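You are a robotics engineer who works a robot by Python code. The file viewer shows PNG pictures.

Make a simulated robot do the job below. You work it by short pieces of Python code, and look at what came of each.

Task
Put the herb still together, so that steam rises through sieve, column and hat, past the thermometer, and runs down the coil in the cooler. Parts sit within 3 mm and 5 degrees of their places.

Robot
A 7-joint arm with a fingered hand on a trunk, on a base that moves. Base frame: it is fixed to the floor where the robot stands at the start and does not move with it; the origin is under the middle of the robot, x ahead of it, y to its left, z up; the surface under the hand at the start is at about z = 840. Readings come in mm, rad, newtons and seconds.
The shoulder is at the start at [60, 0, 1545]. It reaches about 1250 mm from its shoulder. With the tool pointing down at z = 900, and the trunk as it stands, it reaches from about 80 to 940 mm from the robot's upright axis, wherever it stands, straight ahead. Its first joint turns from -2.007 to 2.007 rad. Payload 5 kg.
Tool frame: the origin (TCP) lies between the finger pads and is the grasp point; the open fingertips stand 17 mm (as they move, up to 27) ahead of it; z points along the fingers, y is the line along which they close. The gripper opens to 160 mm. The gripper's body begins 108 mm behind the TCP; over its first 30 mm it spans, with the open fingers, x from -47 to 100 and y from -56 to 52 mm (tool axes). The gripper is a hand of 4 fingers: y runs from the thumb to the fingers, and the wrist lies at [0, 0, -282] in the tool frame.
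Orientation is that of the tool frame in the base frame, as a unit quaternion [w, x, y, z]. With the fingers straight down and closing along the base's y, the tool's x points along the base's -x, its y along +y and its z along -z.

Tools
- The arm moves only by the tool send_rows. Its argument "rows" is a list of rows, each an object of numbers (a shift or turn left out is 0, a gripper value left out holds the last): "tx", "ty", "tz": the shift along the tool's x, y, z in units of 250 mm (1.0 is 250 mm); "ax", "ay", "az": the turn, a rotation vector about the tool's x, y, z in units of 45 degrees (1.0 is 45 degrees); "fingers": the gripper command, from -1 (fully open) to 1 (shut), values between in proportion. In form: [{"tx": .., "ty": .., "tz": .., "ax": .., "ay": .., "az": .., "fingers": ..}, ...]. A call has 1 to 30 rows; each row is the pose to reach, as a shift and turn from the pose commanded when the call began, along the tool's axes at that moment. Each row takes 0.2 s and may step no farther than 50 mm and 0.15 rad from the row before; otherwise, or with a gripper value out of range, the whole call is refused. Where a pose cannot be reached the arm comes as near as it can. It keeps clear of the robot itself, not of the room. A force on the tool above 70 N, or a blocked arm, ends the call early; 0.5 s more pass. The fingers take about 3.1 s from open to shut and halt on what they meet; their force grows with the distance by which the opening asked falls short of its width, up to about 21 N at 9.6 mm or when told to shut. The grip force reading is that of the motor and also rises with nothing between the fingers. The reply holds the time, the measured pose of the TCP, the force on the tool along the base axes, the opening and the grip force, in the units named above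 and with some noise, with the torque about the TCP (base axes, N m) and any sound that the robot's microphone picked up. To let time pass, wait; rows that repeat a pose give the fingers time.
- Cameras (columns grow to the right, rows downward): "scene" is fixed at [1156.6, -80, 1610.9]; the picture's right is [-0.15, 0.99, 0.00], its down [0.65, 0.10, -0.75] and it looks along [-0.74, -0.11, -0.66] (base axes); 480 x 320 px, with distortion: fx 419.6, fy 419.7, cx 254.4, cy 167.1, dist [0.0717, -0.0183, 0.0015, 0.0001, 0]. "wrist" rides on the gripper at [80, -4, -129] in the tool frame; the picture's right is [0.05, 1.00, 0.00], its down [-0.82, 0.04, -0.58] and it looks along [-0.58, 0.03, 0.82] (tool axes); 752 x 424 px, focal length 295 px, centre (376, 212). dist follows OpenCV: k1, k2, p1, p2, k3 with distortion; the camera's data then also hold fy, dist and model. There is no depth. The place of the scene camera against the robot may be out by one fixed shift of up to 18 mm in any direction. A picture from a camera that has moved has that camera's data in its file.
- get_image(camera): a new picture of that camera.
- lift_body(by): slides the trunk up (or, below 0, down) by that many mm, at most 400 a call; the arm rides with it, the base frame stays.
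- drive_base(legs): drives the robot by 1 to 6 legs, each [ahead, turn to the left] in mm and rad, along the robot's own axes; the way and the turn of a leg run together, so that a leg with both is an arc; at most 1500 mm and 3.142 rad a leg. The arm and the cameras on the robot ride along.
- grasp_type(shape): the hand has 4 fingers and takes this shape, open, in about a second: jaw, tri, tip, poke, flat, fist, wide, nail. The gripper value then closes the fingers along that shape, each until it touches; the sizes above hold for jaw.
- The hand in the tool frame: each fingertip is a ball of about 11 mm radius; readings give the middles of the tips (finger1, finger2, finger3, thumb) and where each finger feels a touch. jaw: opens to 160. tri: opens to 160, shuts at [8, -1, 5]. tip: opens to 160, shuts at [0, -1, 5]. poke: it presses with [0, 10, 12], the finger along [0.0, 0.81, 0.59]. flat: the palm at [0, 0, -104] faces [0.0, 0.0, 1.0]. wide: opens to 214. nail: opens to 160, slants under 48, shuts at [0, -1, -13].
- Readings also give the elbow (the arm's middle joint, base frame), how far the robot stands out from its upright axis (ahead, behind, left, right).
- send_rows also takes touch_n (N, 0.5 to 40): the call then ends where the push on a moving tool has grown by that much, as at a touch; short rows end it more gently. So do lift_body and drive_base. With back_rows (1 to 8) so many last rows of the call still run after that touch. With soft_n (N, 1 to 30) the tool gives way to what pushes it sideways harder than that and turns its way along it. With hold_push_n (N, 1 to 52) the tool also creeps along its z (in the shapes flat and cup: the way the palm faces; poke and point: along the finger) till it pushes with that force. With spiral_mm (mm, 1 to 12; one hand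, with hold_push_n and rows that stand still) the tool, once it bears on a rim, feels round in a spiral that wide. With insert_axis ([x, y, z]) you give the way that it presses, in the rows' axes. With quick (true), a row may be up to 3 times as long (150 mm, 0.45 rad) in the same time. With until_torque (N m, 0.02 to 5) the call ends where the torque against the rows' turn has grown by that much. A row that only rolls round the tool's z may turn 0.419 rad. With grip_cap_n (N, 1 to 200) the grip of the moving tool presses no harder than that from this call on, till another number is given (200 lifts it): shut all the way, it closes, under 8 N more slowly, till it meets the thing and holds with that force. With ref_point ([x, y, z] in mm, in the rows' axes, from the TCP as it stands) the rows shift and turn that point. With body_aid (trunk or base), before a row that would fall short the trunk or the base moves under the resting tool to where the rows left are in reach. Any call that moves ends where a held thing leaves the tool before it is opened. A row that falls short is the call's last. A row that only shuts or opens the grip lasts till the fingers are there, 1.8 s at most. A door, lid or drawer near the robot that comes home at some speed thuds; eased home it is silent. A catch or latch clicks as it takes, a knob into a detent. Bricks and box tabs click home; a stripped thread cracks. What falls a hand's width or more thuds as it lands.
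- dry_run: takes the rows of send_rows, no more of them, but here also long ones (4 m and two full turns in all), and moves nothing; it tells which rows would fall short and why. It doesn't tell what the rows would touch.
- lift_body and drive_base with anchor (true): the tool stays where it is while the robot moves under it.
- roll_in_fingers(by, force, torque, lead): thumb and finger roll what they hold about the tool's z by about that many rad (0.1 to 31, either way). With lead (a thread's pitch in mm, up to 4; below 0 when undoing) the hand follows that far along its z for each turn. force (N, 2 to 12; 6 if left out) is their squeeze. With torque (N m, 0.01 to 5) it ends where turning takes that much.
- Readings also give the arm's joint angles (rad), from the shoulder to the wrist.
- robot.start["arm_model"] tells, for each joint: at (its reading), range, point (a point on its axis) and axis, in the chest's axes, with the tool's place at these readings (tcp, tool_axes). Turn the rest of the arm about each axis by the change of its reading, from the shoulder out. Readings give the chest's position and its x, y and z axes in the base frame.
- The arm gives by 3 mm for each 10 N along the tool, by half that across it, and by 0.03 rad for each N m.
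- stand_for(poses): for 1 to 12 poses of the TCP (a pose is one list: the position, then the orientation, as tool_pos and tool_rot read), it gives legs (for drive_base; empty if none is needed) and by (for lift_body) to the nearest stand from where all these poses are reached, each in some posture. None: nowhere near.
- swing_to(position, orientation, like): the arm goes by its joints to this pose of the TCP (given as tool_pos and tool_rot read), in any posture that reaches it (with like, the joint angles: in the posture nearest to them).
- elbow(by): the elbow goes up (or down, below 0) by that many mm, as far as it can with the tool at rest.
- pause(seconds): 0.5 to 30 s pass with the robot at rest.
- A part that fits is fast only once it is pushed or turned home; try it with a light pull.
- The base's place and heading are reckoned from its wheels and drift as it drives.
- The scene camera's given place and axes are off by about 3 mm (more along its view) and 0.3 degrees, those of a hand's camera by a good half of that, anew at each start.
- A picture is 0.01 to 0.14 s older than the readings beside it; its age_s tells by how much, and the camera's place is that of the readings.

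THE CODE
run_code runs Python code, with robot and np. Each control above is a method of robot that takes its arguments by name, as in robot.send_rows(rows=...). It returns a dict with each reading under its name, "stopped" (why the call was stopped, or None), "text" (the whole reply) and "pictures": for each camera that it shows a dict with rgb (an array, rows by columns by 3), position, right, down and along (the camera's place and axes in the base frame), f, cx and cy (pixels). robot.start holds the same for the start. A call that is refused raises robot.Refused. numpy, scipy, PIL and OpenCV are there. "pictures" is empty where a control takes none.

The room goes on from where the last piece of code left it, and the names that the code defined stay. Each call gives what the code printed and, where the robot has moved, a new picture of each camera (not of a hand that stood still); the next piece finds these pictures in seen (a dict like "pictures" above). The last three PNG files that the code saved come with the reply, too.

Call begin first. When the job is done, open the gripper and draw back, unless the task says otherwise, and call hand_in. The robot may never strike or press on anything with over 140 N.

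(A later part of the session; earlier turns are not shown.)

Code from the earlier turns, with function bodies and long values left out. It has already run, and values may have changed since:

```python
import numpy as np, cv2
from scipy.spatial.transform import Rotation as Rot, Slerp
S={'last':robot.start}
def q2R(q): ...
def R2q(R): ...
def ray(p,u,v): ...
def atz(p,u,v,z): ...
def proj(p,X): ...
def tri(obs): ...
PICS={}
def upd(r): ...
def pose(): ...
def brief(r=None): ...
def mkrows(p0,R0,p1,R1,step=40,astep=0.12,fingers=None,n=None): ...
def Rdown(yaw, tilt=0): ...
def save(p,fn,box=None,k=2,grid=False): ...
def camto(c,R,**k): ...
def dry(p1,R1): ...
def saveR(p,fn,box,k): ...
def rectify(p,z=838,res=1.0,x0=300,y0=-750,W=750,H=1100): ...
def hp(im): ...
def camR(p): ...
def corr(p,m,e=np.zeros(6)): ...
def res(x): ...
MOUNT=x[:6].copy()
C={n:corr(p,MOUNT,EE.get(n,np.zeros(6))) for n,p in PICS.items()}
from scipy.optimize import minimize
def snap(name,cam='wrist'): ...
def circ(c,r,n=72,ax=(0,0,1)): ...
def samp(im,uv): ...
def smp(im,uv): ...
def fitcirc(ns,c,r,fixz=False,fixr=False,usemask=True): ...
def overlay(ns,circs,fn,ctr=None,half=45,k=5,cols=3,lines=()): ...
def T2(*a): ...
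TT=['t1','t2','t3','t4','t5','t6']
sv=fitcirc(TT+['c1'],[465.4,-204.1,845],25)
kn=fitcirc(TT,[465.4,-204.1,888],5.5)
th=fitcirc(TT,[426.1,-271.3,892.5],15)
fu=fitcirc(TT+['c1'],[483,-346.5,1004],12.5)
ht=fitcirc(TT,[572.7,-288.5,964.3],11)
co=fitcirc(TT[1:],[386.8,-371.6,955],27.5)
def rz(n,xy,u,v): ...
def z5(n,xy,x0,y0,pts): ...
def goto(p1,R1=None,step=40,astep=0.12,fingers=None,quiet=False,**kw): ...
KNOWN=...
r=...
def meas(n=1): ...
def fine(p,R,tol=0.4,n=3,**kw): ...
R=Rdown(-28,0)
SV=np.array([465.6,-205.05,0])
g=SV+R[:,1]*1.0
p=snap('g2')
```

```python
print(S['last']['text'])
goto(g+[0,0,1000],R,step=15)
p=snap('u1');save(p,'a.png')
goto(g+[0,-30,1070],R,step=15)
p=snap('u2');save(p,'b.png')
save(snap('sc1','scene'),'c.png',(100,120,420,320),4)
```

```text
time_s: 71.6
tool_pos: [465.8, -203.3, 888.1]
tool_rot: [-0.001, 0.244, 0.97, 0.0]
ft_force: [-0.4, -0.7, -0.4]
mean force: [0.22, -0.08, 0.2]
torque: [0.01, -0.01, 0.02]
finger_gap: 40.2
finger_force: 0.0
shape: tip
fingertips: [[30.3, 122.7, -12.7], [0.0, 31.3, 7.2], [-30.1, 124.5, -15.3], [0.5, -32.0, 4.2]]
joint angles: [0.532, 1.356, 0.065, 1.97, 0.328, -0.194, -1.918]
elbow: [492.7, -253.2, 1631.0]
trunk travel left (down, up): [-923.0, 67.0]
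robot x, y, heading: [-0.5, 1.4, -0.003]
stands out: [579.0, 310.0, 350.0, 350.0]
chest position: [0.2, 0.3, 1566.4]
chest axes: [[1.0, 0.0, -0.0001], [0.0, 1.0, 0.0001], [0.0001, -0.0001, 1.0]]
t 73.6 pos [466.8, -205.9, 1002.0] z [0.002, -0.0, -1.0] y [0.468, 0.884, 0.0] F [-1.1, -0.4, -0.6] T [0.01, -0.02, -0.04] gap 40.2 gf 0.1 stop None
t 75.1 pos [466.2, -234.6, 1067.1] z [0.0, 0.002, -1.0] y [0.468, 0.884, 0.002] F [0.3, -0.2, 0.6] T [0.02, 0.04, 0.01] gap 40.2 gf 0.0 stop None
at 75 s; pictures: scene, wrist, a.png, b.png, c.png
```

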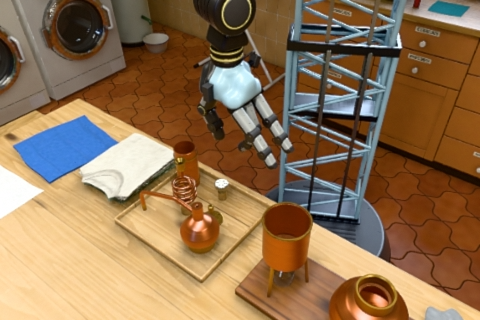

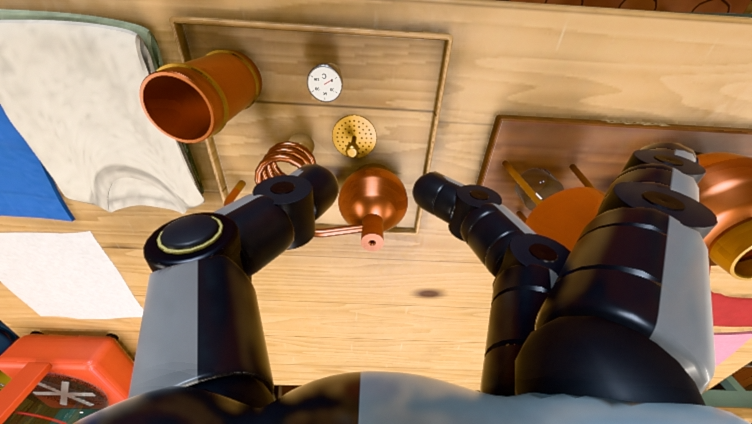

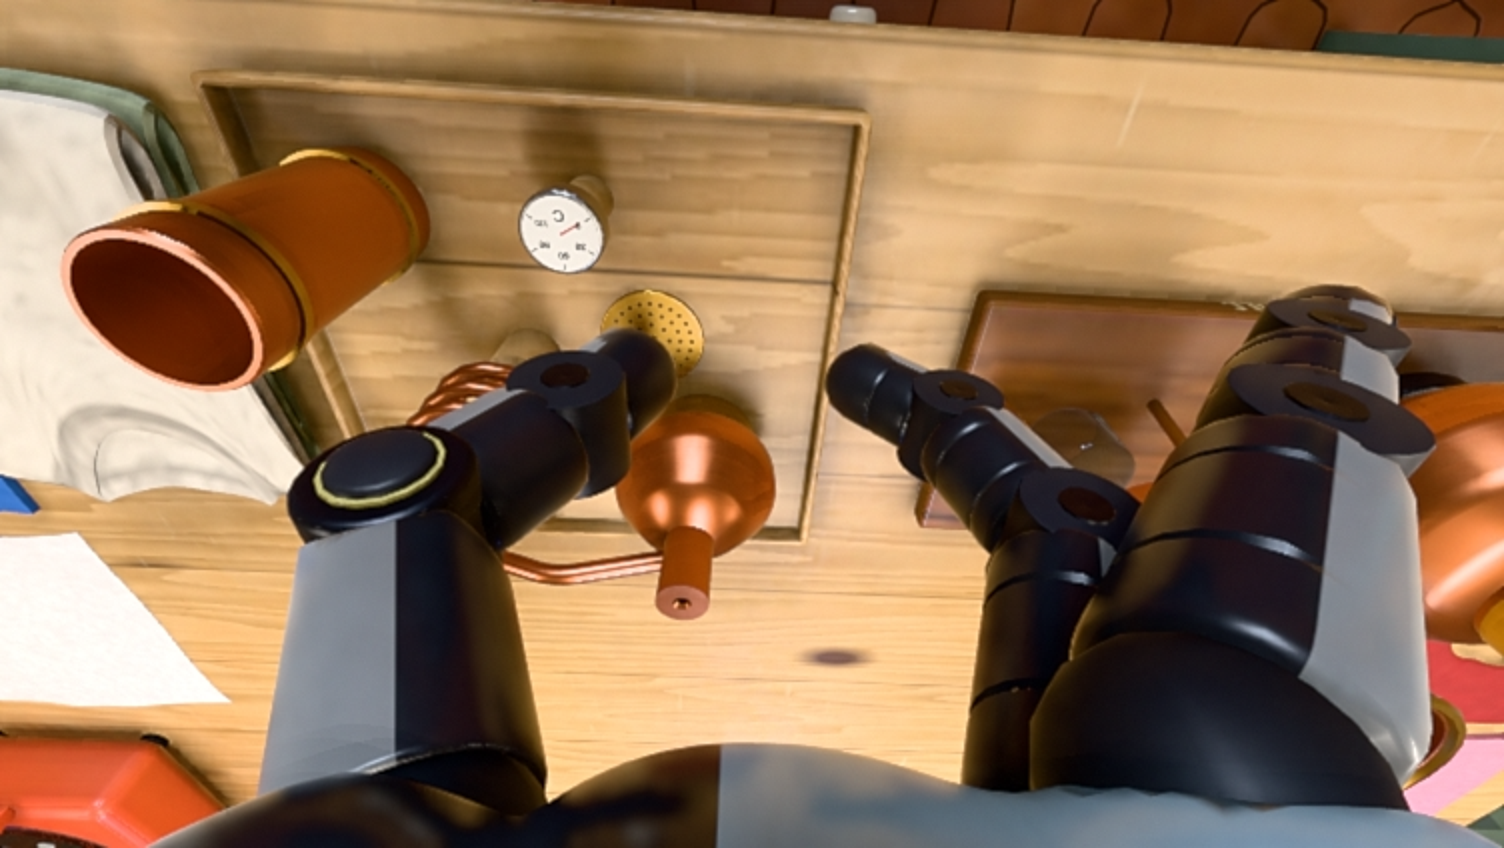

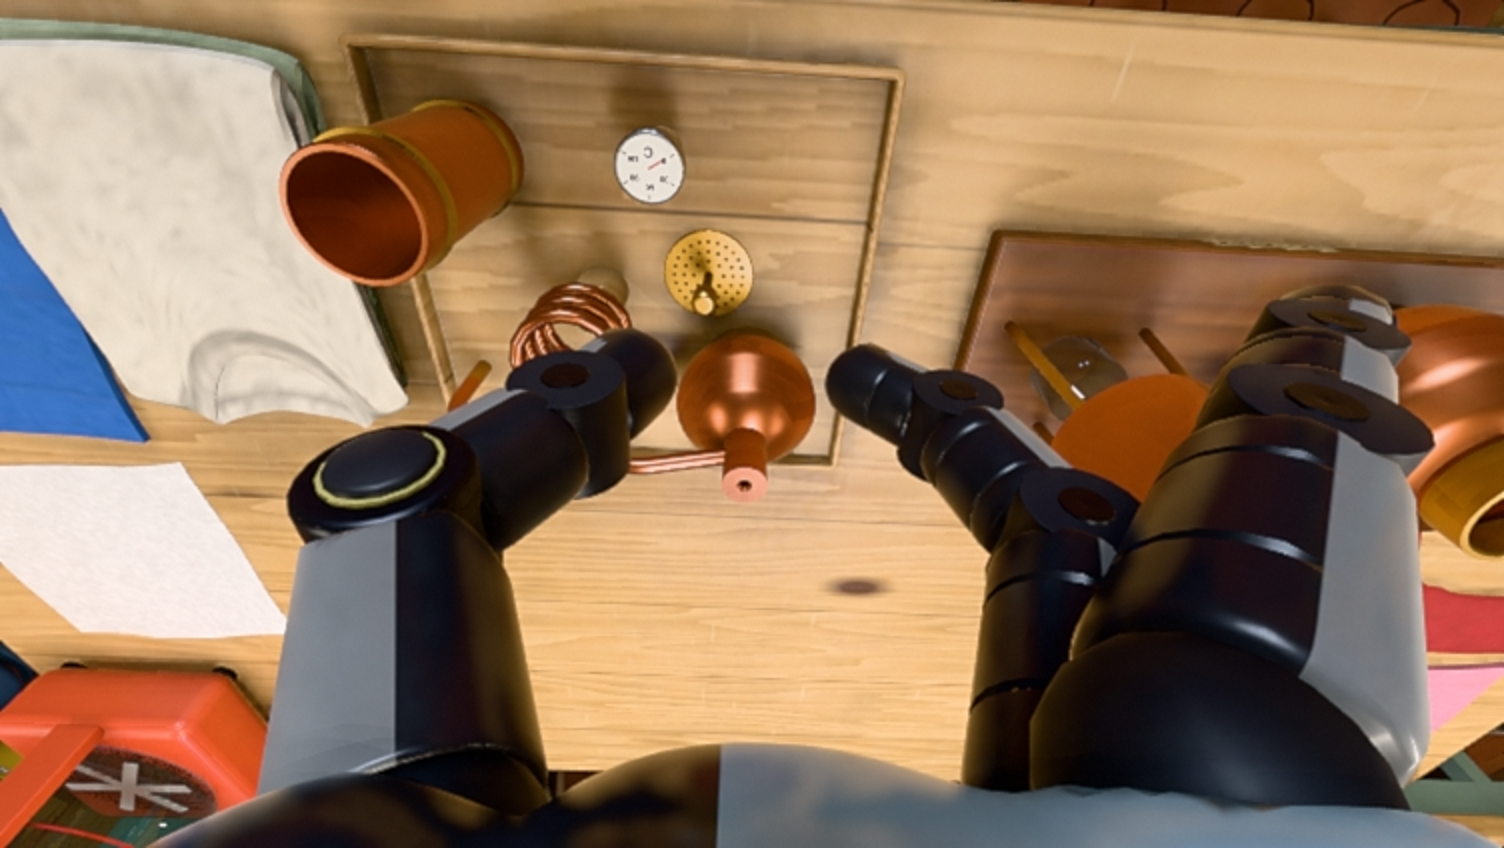

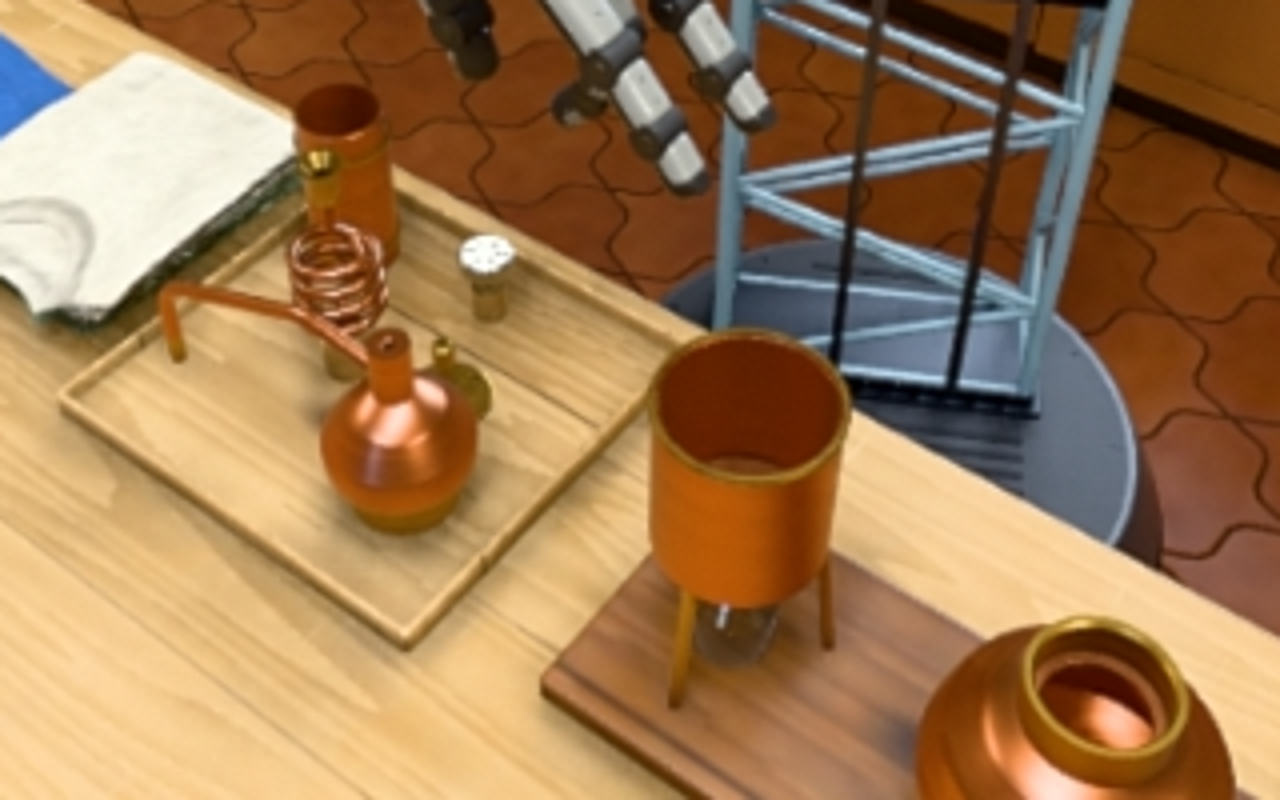

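```python
goto([500,-265,1075],Rdown(-28,12),step=15); p=snap('u3')
goto([500,-265,1075],Rdown(40,0),step=15); p=snap('u4')
a=atz(C['u2'],354.3,136,845.4);print(a)
U=['u2','u3','u4']
sv=fitcirc(U+['u1'],a,26.9,fixz=True);print('sieve',sv)
kn=fitcirc(U,[sv[0],sv[1],889.5],4.9,fixz=True);print(kn)
print('therm',fitcirc(U,th[:3],th[3],fixz=True),th)
print('hat',fitcirc(U,ht[:3],ht[3],fixz=True),ht)
print('fun',fitcirc(['u3'],fu[:3],fu[3],fixz=True),fu)
print('col',fitcirc(['u1','u2'],co[:3],co[3],fixz=True),co)
overlay(['u1','u2','u3','u4'],[sv,kn,th,ht,fu],'a.png',half=110,k=3,cols=2)
```

```text
t 76.4 pos [500.4, -263.5, 1075.3] z [-0.183, 0.097, -0.978] y [0.47, 0.883, -0.0] F [0.0, 0.0, 0.5] T [0.0, 0.0, -0.01] gap 40.6 gf 0.0 stop None
t 79.1 pos [499.0, -265.4, 1076.5] z [-0.001, 0.002, -1.0] y [-0.645, 0.765, 0.002] F [0.0, 0.0, 0.6] T [0.02, 0.0, -0.01] gap 40.6 gf 0.1 stop None
[ 501.19 -279.08  845.4 ]
sieve [ 502.43 -280.69  845.4    26.87]
[ 502.59 -280.5   889.5     4.78]
therm [ 427.36 -270.58  894.3    15.61] [ 426.56 -271.5   894.3    15.88]
hat [ 573.15 -287.63  964.92   12.3 ] [ 572.77 -288.48  964.92   12.21]
fun [ 482.77 -345.44 1004.63   12.7 ] [ 483.22 -346.62 1004.63   13.61]
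col [ 387.15 -368.97  963.57   24.73] [ 386.33 -368.97  963.57   24.76]
at 79 s; pictures: scene, wrist, a.png
```

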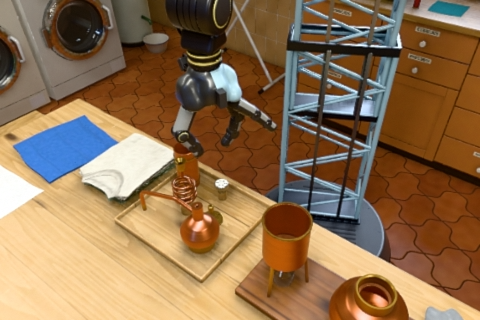

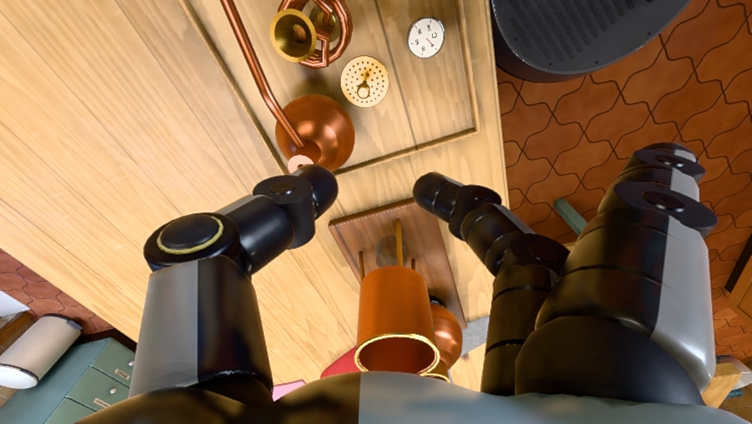

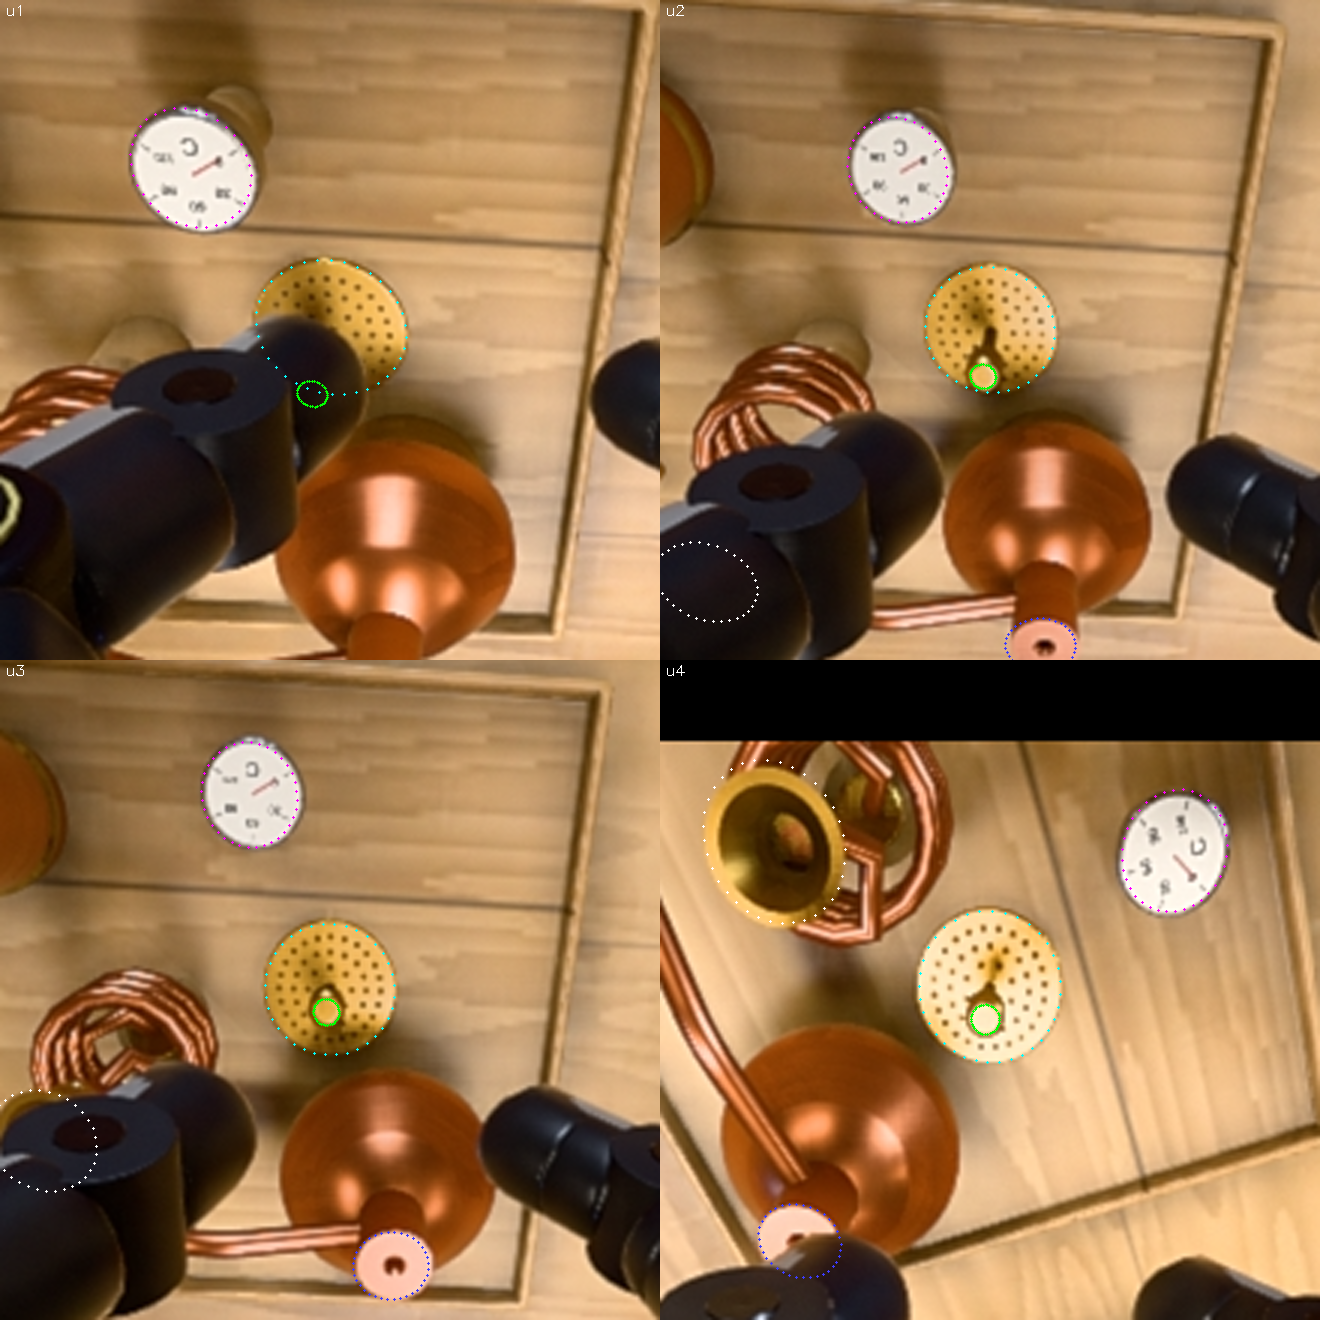

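```python
def rel(d,step=10,**kw):
    p0,R0=pose(); rows=mkrows(p0,R0,p0+np.array(d,float),R0,step,fingers=kw.pop('fingers',None))
    q=kw.pop('quiet',False)
    r=upd(robot.send_rows(rows=rows,**kw))
    ex=[l for l in r['text'].split('\n') if not l.startswith(KNOWN)]
    if ex: print('!!',ex)
    if not q: brief(r)
    return r
def grip(f,n=2,**kw):
    r=upd(robot.send_rows(rows=[dict(fingers=f)]*n,**kw));brief(r);print(r['fingertips'],[l for l in r['text'].split('\n') if not l.startswith(KNOWN)]);return r
R=Rdown(-28,0)
FU=np.array([483.3,-346.4,0])
goto(FU+R[:,1]+[0,0,1060],R,step=20);meas();snap('k1')
print(fitcirc(['k1'],fu[:3],fu[3],fixz=True))
rel(FU+R[:,1]+[0,0,1025]-pose()[0]);meas();snap('k2')
print(fitcirc(['k2'],fu[:3],fu[3],fixz=True))
overlay(['k1','k2'],[fu],'a.png',half=90,k=4,cols=2)
```

```text
t 81.5 pos [484.6, -347.0, 1059.6] z [0.004, -0.001, -1.0] y [0.471, 0.882, 0.001] F [-0.3, 0.0, -0.4] T [-0.01, 0.01, -0.02] gap 40.6 gf 0.0 stop None
[ 483.79 -345.47 1004.63   11.9 ]
t 83.2 pos [485.2, -345.1, 1022.3] z [-0.0, -0.002, -1.0] y [0.471, 0.882, -0.002] F [-0.5, -0.4, 0.7] T [-0.04, -0.03, 0.01] gap 40.6 gf 0.1 stop None
[ 483.75 -345.78 1004.63   13.57]
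at 84 s; pictures: scene, wrist, a.png
```

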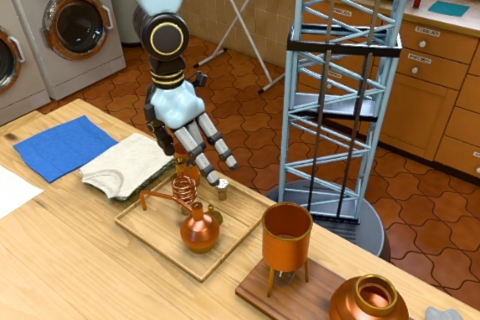

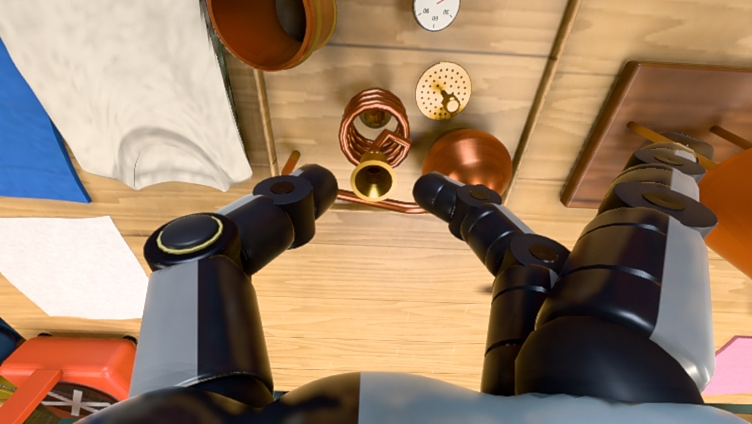

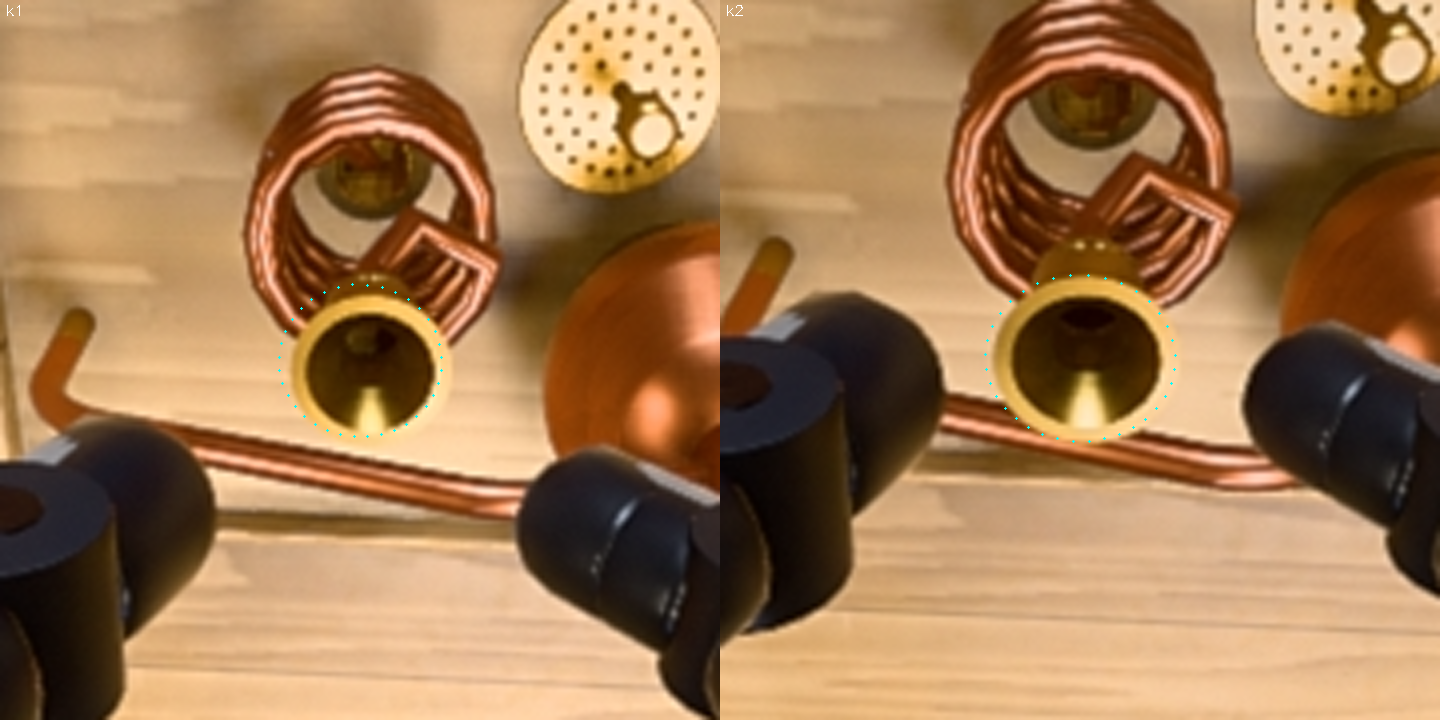

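```python
def totool(n,X):
    p,R=C[n]['tool'];return R.T@(np.array(X[:3])-p)
FU=np.array([483.8,-345.6,0])
rel(FU+R[:,1]+[0,0,994]-pose()[0],touch_n=3);meas();brief();snap('k3')
a=fitcirc(['k3'],[483.8,-345.6,1004.6],13.6,fixz=True);b=fitcirc(['k3'],[483.8,-345.6,1004.6],11.3,fixz=True);print(a,b,totool('k3',a),totool('k3',b))
overlay(['k3'],[a,b],'a.png',half=90,k=5,cols=1)
```

```text
t 85.3 pos [482.9, -345.2, 996.0] z [-0.0, -0.002, -1.0] y [0.471, 0.882, -0.002] F [-0.6, 0.5, 0.5] T [-0.01, -0.01, -0.01] gap 40.6 gf 0.0 stop None
t 85.9 pos [482.8, -345.0, 996.3] z [-0.0, -0.002, -1.0] y [0.471, 0.882, -0.002] F [-0.8, 0.4, -0.3] T [0.02, 0.0, 0.0] gap 40.6 gf 0.0 stop None
[ 484.12 -346.77 1004.6    12.16] [ 484.12 -346.77 1004.6    12.16] [-2.01 -0.95 -8.3 ] [-2.   -0.95 -8.3 ]
at 86 s; pictures: scene, wrist, a.png
```

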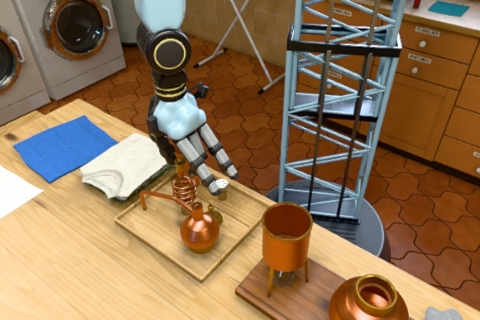

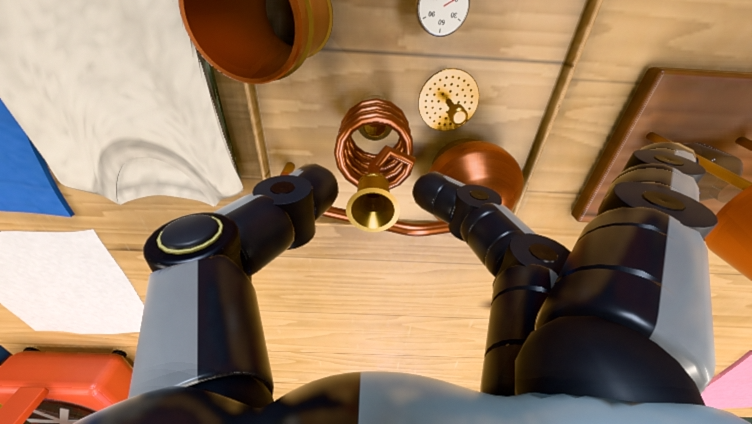

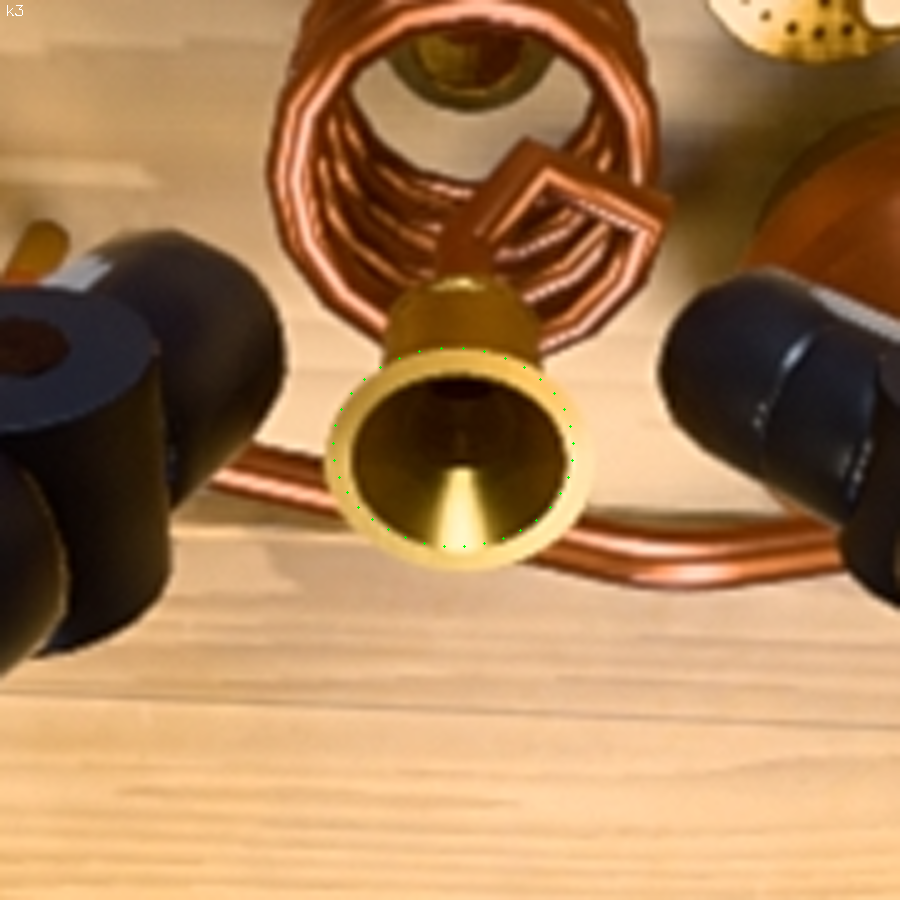

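```python
def fitmulti(ns,c,rings,free='xy',span=3,arc=None):
    # rings: list of (dz,r); c start
    ims={n:cv2.GaussianBlur(C[n]['rgb'].astype(np.float32),(0,0),0.6) for n in ns}
    idx=['xyz'.index(k) for k in free]
    def f(d):
        cc=np.array(c[:3],float);cc[idx]+=d;s=0
        for n in ns:
            for dz,r in rings:
                uv=proj(C[n],circ(cc+[0,0,dz],r));t=np.roll(uv,-1,0)-np.roll(uv,1,0);nn=np.stack([t[:,1],-t[:,0]],1);nn/=np.linalg.norm(nn,axis=1)[:,None]
                s+=np.sqrt(np.linalg.norm(smp(ims[n],uv+.6*nn)-smp(ims[n],uv-.6*nn),axis=1)+5).mean()
        return -s
    import itertools
    G=np.array(list(itertools.product(*[np.arange(-span,span+.1,1.0)]*len(idx))))
    d0=G[np.argmin([f(d) for d in G])]
    o=minimize(f,d0,method='Nelder-Mead',options=dict(initial_simplex=np.vstack([d0,d0+0.4*np.eye(len(idx))]),xatol=.01,fatol=1e-4))
    cc=np.array(c[:3],float);cc[idx]+=o.x;return cc
FR=[(0,13.6),(0,11.0)]
for n in ['k1','k2','k3']:
    a=fitmulti([n],[483.8,-345.6,1004.6],FR);print(n,a,totool(n,a))
print(fitmulti(['k1','k2','k3','u4'],[483.8,-345.6,1004.6],FR,'xyz',2))
print(fitmulti(TT,[483.8,-345.6,1004.6],FR,'xyz',2))
```

```text
k1 [ 485.64 -345.9  1004.6 ] [-0.11  1.82 55.2 ]
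k2 [ 483.82 -345.91 1004.6 ] [ 0.53 -1.27 18.2 ]
k3 [ 485.86 -346.93 1004.6 ] [-3.61 -0.27 -8.3 ]
[ 484.52 -346.36 1002.77]
[ 483.23 -346.67 1004.76]
at 86 s; pictures: none, as the robot has not moved
```

```python
p,R0=pose()
rel(R0@np.array([-2.6,0.5,2.0]));meas();brief();snap('k4')
a=fitmulti(['k4'],[484.5,-346.4,1004.6],FR);print(a,totool('k4',a))
def tooldots(n,pts):
    p,R=C[n]['tool'];return [p+R@np.array(q,float) for q in pts]
overlay(['k4'],[[*a,13.6],[*a,11],[a[0],a[1],981,8.7]],'a.png',half=90,k=5,cols=1,lines=[tooldots('k4',S['last']['fingertips'][1::2])])
```

```text
t 86.4 pos [485.9, -343.6, 993.6] z [-0.0, -0.002, -1.0] y [0.471, 0.882, -0.002] F [-0.6, 1.0, 0.0] T [-0.03, -0.01, 0.01] gap 40.6 gf 0.0 stop None
t 87.0 pos [485.4, -343.7, 993.8] z [-0.0, -0.002, -1.0] y [0.471, 0.882, -0.002] F [-0.4, 0.4, 0.5] T [-0.02, 0.01, -0.01] gap 40.6 gf 0.0 stop None
[ 485.19 -347.14 1004.6 ] [ -1.44  -3.15 -10.79]
at 87 s; pictures: scene, wrist, a.png
```

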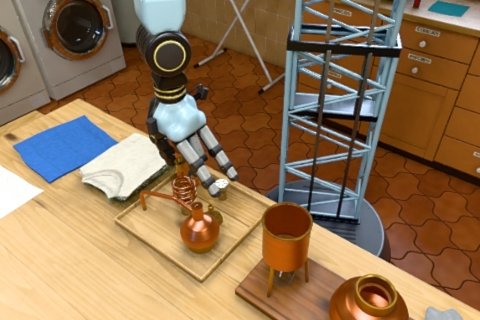

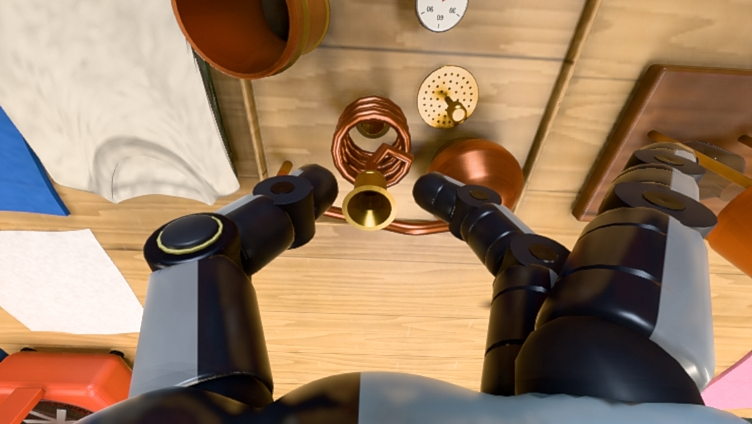

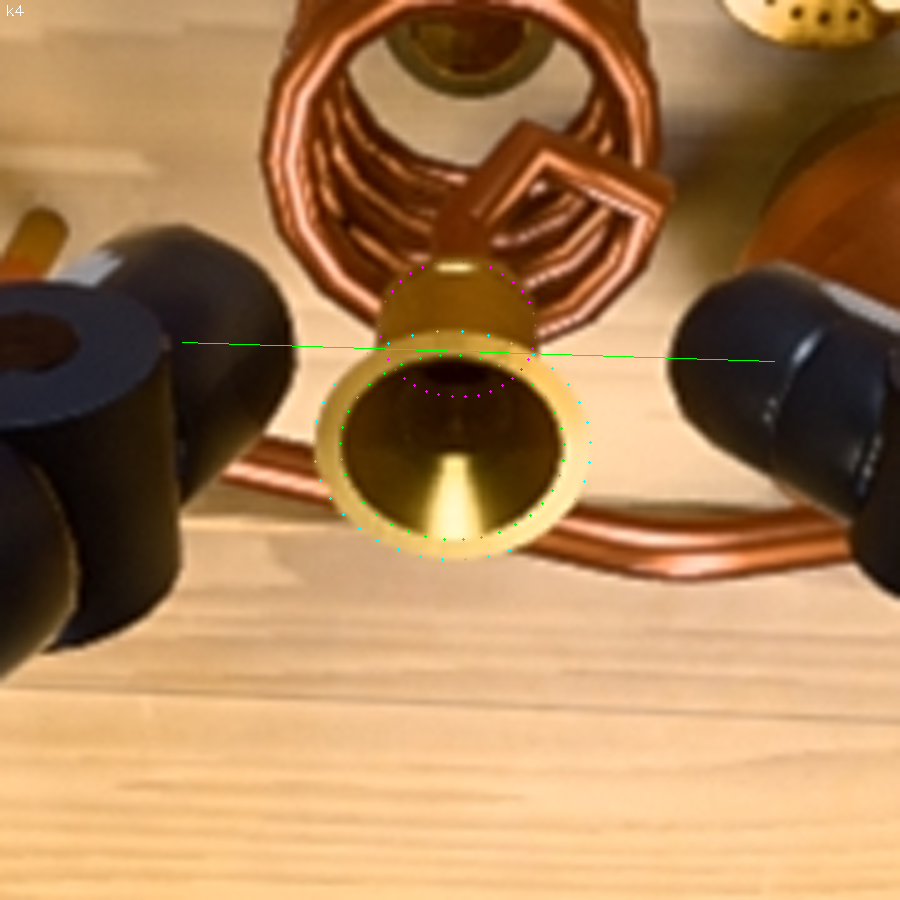

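```python
p,R0=pose()
rel(R0@np.array([-1.0,-1.5,0]));meas();brief();snap('k5')
a=fitmulti(['k5'],[484.5,-346.4,1004.6],FR);t=totool('k5',a);print(a,t)
if abs(t[0])<1.8 and abs(t[1]+1)<2:
    grip(0.7,1); grip(1,3,grip_cap_n=7); grip(1,3,grip_cap_n=14);meas();print(S['last']['text']);snap('k6')
    a=fitmulti(['k6'],[484.5,-346.4,1004.6],FR);t=totool('k6',a);print(a,t)
    overlay(['k5','k6'],[[*a,13.6],[*a,11],[a[0],a[1],981,8.7]],'a.png',half=90,k=4,cols=2)
```

```text
t 87.5 pos [486.3, -346.8, 993.0] z [-0.0, -0.002, -1.0] y [0.471, 0.882, -0.002] F [-0.2, 0.3, 0.3] T [0.06, 0.01, 0.01] gap 40.6 gf 0.1 stop None
t 88.1 pos [486.3, -346.6, 993.0] z [-0.0, -0.002, -1.0] y [0.471, 0.882, -0.002] F [-0.4, -0.4, 0.5] T [0.05, 0.0, 0.01] gap 40.6 gf 0.0 stop None
[ 483.15 -346.76 1004.6 ] [  2.7   -1.65 -11.6 ]
at 88 s; pictures: scene, wrist
```

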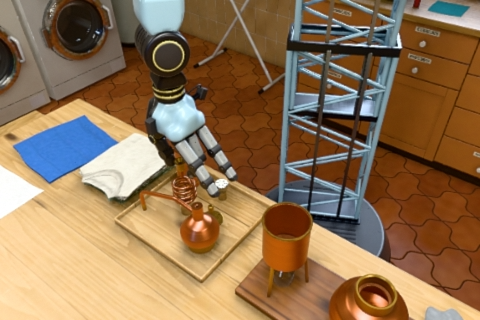

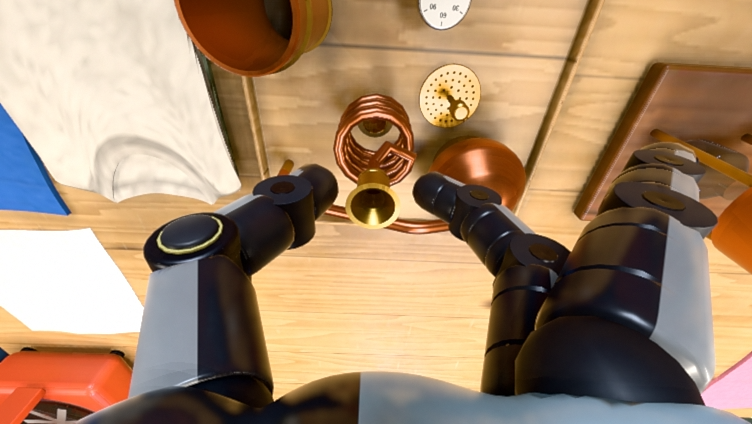

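```python
for n in ['g1','g2','k1','k2','k3','k4','k5']:
    p,R=PICS[n]['tool'];q=PICS[n]
    print(n,R.T@(q['position']-p),(R.T@camR(q)).T.ravel().round(4).tolist())
for i in range(6):
    r=meas();q=robot.get_image(camera='wrist')['pictures']['wrist'];print(r['tool_pos'],r['tool_rot'],q['position'],q['along'].round(4).tolist())
print(robot.start['text'][:10]); 
for n in ['k4','k5']:
    a=fitmulti([n],[484.5,-346.4,1004.6],FR);print(proj(C[n],a))
```

```text
g1 [  81.64   -5.18 -127.72] [0.0529, 0.9986, -0.0001, -0.8139, 0.043, -0.5794, -0.5786, 0.0308, 0.8151]
g2 [  80.04   -3.87 -127.94] [0.0498, 0.9987, -0.0016, -0.815, 0.0396, -0.5781, -0.5773, 0.03, 0.8161]
k1 [  80.97   -2.95 -128.15] [0.0505, 0.9987, 0.0002, -0.816, 0.0413, -0.5767, -0.576, 0.029, 0.817]
k2 [  83.29   -4.9  -128.83] [0.0535, 0.9986, -0.0003, -0.8148, 0.0434, -0.5781, -0.5774, 0.031, 0.8159]
k3 [  81.62   -3.78 -129.63] [0.0519, 0.9987, -0.0001, -0.8147, 0.0423, -0.5783, -0.5775, 0.0301, 0.8158]
k4 [  79.89   -4.89 -128.63] [0.0525, 0.9986, -0.0002, -0.8164, 0.0428, -0.5759, -0.5752, 0.0304, 0.8174]
k5 [  82.35   -4.96 -128.43] [0.0526, 0.9986, 0.0006, -0.8155, 0.0434, -0.5772, -0.5764, 0.0298, 0.8166]
[486.3, -346.6, 993.1] [0.0, 0.243, 0.97, -0.001] [ 411.4 -312.  1121.5] [0.522, -0.247, -0.8164]
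[486.3, -346.6, 993.0] [0.0, 0.243, 0.97, -0.001] [ 411.4 -312.  1121.4] [0.522, -0.247, -0.8164]
[486.3, -346.6, 993.0] [0.0, 0.243, 0.97, -0.001] [ 411.4 -311.9 1121.4] [0.522, -0.247, -0.8164]
[486.3, -346.6, 993.0] [0.0, 0.243, 0.97, -0.001] [ 411.4 -312.  1121.4] [0.522, -0.247, -0.8164]
[486.3, -346.6, 993.1] [0.0, 0.243, 0.97, -0.001] [ 411.4 -311.9 1121.5] [0.522, -0.247, -0.8164]
[486.3, -346.7, 993.1] [0.0, 0.243, 0.97, -0.001] [ 411.4 -312.  1121.5] [0.522, -0.247, -0.8164]
time_s: 0.
[[368.95 208.85]]
[[372.45 206.89]]
at 92 s; pictures: scene, wrist
```

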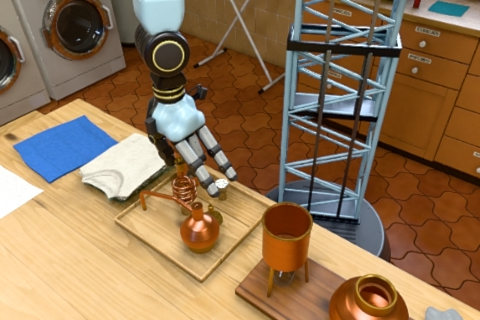

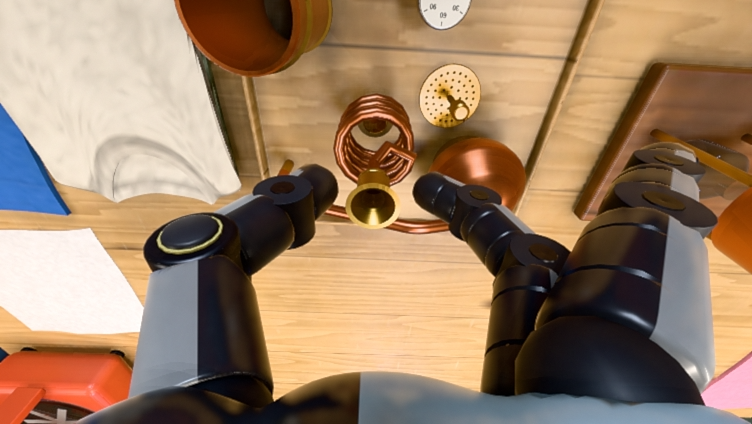

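```python
ks=['g1','g2','k1','k2','k3','k4','k5']
Rct=Rot.from_matrix(np.array([PICS[n]['tool'][1].T@camR(PICS[n]) for n in ks])).mean().as_matrix()
CT0=dict(position=np.array([80.5,-4.2,-128.8]),right=Rct[:,0],down=Rct[:,1],along=Rct[:,2],f=295.,cx=376.,cy=212.)
CT=corr(CT0,MOUNT);print(CT)
EST={'p':np.array([485.5,-346.0,993.3]),'R':pose()[1],'n':3}
def est(): return EST['p'].copy(),EST['R'].copy()
def blend(pm,Rm):
    EST['n']=min(EST['n']+1,6);g=1/EST['n']
    EST['p']=EST['p']+g*(pm-EST['p']);EST['R']=EST['R']@Rot.from_rotvec(g*Rot.from_matrix(EST['R'].T@Rm).as_rotvec()).as_matrix()
def extra(r):
    ex=[l for l in r['text'].split('\n') if not l.startswith(KNOWN)]
    if ex: print('!!',ex)
    return ex
KNOWN=KNOWN+('mean force',)
def goto(p1,R1=None,step=30,astep=0.1,fingers=None,quiet=False,**kw):
    p1=np.array(p1,float)
    if R1 is None: R1=EST['R'].copy()
    for it in range(6):
        p0,R0=est()
        rows=mkrows(p0,R0,p1,R1,step,astep,fingers);full=len(rows)<=29;rows=rows[:29]
        l=rows[-1]
        if not kw.get('touch_n'): rows=rows+[l]
        r=upd(robot.send_rows(rows=rows,**kw));ex=extra(r)
        EST['p']=p0+R0@np.array([l['tx'],l['ty'],l['tz']])*250;EST['R']=R0@Rot.from_rotvec(np.array([l['ax'],l['ay'],l['az']])*np.pi/4).as_matrix()
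        pm,Rm=pose();err=np.linalg.norm(pm-EST['p'])
        if r['stopped'] or err>4.5 or kw.get('soft_n') or kw.get('hold_push_n'):
            EST.update(p=pm,R=Rm,n=1)
            if not r['stopped'] and not (kw.get('soft_n') or kw.get('hold_push_n')): brief(r);raise RuntimeError('off by %.1f'%err)
            break
        if np.linalg.norm(p1-p0)>100: EST['n']=min(EST['n'],2)
        blend(pm,Rm)
        if full: break
    if not quiet: brief(r);print('   est',EST['p'])
    return r
def rel(d,step=10,**kw): return goto(EST['p']+np.array(d,float),None,step,**kw)
def relt(d,step=10,**kw): return goto(EST['p']+EST['R']@np.array(d,float),None,step,**kw)
def snap(name,cam='wrist'):
    p=robot.get_image(camera=cam)['pictures'][cam]; PICS[name]=p
    if cam!='wrist': C[name]=p;return p
    Rm=camR(p)@Rct.T;U_,_,V_=np.linalg.svd(Rm);Rm=U_@V_;pm=p['position']-EST['R']@CT0['position']
    if EST.get('lastcam') is None or np.linalg.norm(EST['lastcam']-p['position'])>0.3:
        if np.linalg.norm(pm-EST['p'])<4: blend(pm,Rm)
        else: print('cam off',pm-EST['p'])
    EST['lastcam']=p['position']
    P,R=est();p['tool']=(P,R);q=dict(p)
    q['position']=P+R@CT['position']
    for k in ('right','down','along'): q[k]=R@CT[k]
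    C[name]=q;return q
meas();snap('k5')
a=fitmulti(['k5'],[484.5,-346.4,1004.6],FR);t=totool('k5',a);print(a,t,EST)
tips=tooldots('k5',S['last']['fingertips'][1::2]);dv=C['k5']['along']
overlay(['k5'],[[*a,13.6],[*a,11]]+[[*q,11,*(q-C['k5']['position'])] for q in tips],'a.png',half=90,k=5,cols=1,lines=[tips])
```

```text
{'position': array([  81.66,   -2.92, -130.21]), 'right': array([0.05, 1.  , 0.  ]), 'down': array([-0.81,  0.05, -0.58]), 'along': array([-0.58,  0.03,  0.82]), 'f': 295.0, 'cx': 376.0, 'cy': 212.0}
[ 484.45 -346.62 1004.6 ] [  0.41  -0.83 -11.44] {'p': array([ 485.2 , -346.1 ,  993.16]), 'R': array([[-0.88,  0.47, -0.  ],
       [ 0.47,  0.88, -0.  ],
       [-0.  , -0.  , -1.  ]]), 'n': 4, 'lastcam': array([ 411.4, -311.9, 1121.5])}
at 92 s; pictures: scene, wrist, a.png
```

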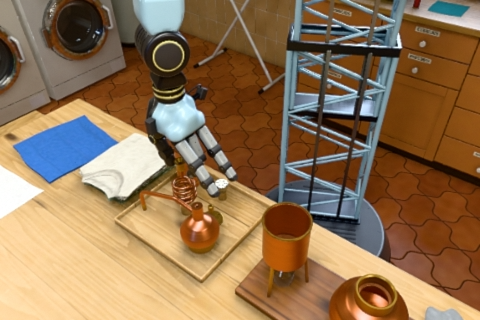

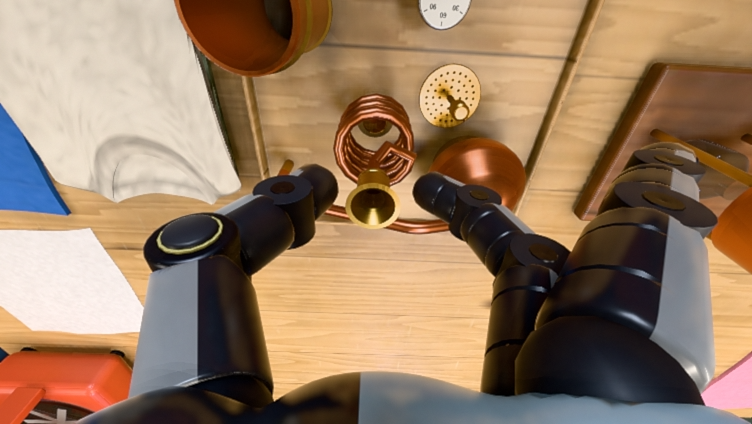

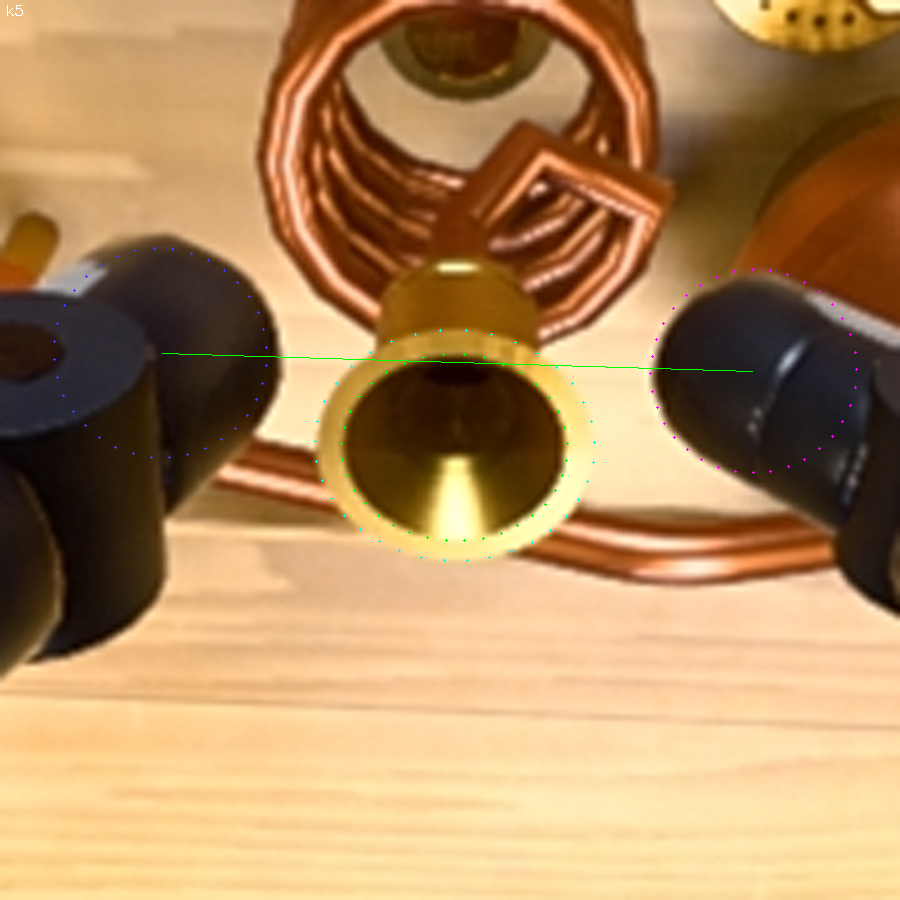

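```python
grip(0.7,1); grip(1,3,grip_cap_n=7); grip(1,3,grip_cap_n=14);meas();print(S['last']['text']);snap('k6')
a=fitmulti(['k6'],[484.5,-346.4,1004.6],FR);t=totool('k6',a);print(a,t)
overlay(['k5','k6'],[[*a,13.6],[*a,11],[a[0],a[1],981,8.7]],'a.png',half=90,k=4,cols=2)
```

```text
t 93.8 pos [486.3, -346.6, 993.0] z [-0.0, -0.002, -1.0] y [0.471, 0.882, -0.002] F [0.5, 0.2, -1.1] T [0.02, 0.03, -0.01] gap 22.4 gf 0.0 stop None
[[30.3, 122.7, -12.7], [-0.5, 21.4, 6.4], [-30.1, 122.5, -11.2], [0.0, -24.7, 4.4]] []
t 95.5 pos [486.4, -346.6, 993.0] z [-0.0, -0.002, -1.0] y [0.471, 0.882, -0.002] F [0.2, 0.0, 0.0] T [-0.02, 0.01, 0.0] gap 12.3 gf 7.1 stop None
[[29.9, 103.2, 0.5], [-0.6, 16.9, 6.1], [-29.6, 104.1, 0.8], [-0.5, -19.4, 4.2]] ['touch: [-, [-2.4, 8.3, 6.8], -, [-3.5, -9.1, 3.6]]']
t 96.3 pos [486.4, -346.6, 992.6] z [0.0, 0.0, -1.0] y [0.471, 0.882, 0.0] F [-1.2, -0.3, -0.1] T [0.03, 0.0, -0.04] gap 12.7 gf 14.0 stop None
[[30.7, 95.3, 4.0], [0.1, 15.6, 6.2], [-29.8, 96.1, 3.9], [-0.1, -17.6, 3.5]] ['touch: [-, [-1.2, 9.2, 6.1], -, [-2.1, -9.0, 4.1]]']
time_s: 96.9
tool_pos: [486.4, -346.6, 992.7]
tool_rot: [0.0, 0.243, 0.97, 0.0]
ft_force: [-0.7, -0.1, 0.0]
mean force: [0.11, -0.13, -0.17]
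torque: [0.03, 0.01, -0.01]
finger_gap: 12.3
finger_force: 13.8
shape: tip
fingertips: [[30.0, 94.7, 4.6], [0.1, 15.6, 6.2], [-29.4, 95.6, 3.7], [-0.1, -17.6, 3.5]]
touch: [-, [-2.0, 8.7, 5.7], -, [-1.8, -8.8, 3.6]]
joint angles: [0.66, 1.15, -0.024, 1.922, 0.312, 0.072, -2.063]
elbow: [433.6, -290.7, 1733.3]
trunk travel left (down, up): [-923.0, 67.0]
robot x, y, heading: [-0.5, 1.4, -0.003]
stands out: [573.0, 310.0, 350.0, 419.0]
chest position: [-0.6, -0.1, 1568.5]
chest axes: [[1.0, 0.0, -0.0001], [0.0, 1.0, 0.0001], [0.0001, -0.0001, 1.0]]
[ 488.46 -344.96 1004.6 ] [ -2.46   2.67 -11.62]
at 97 s; pictures: scene, wrist, a.png
```

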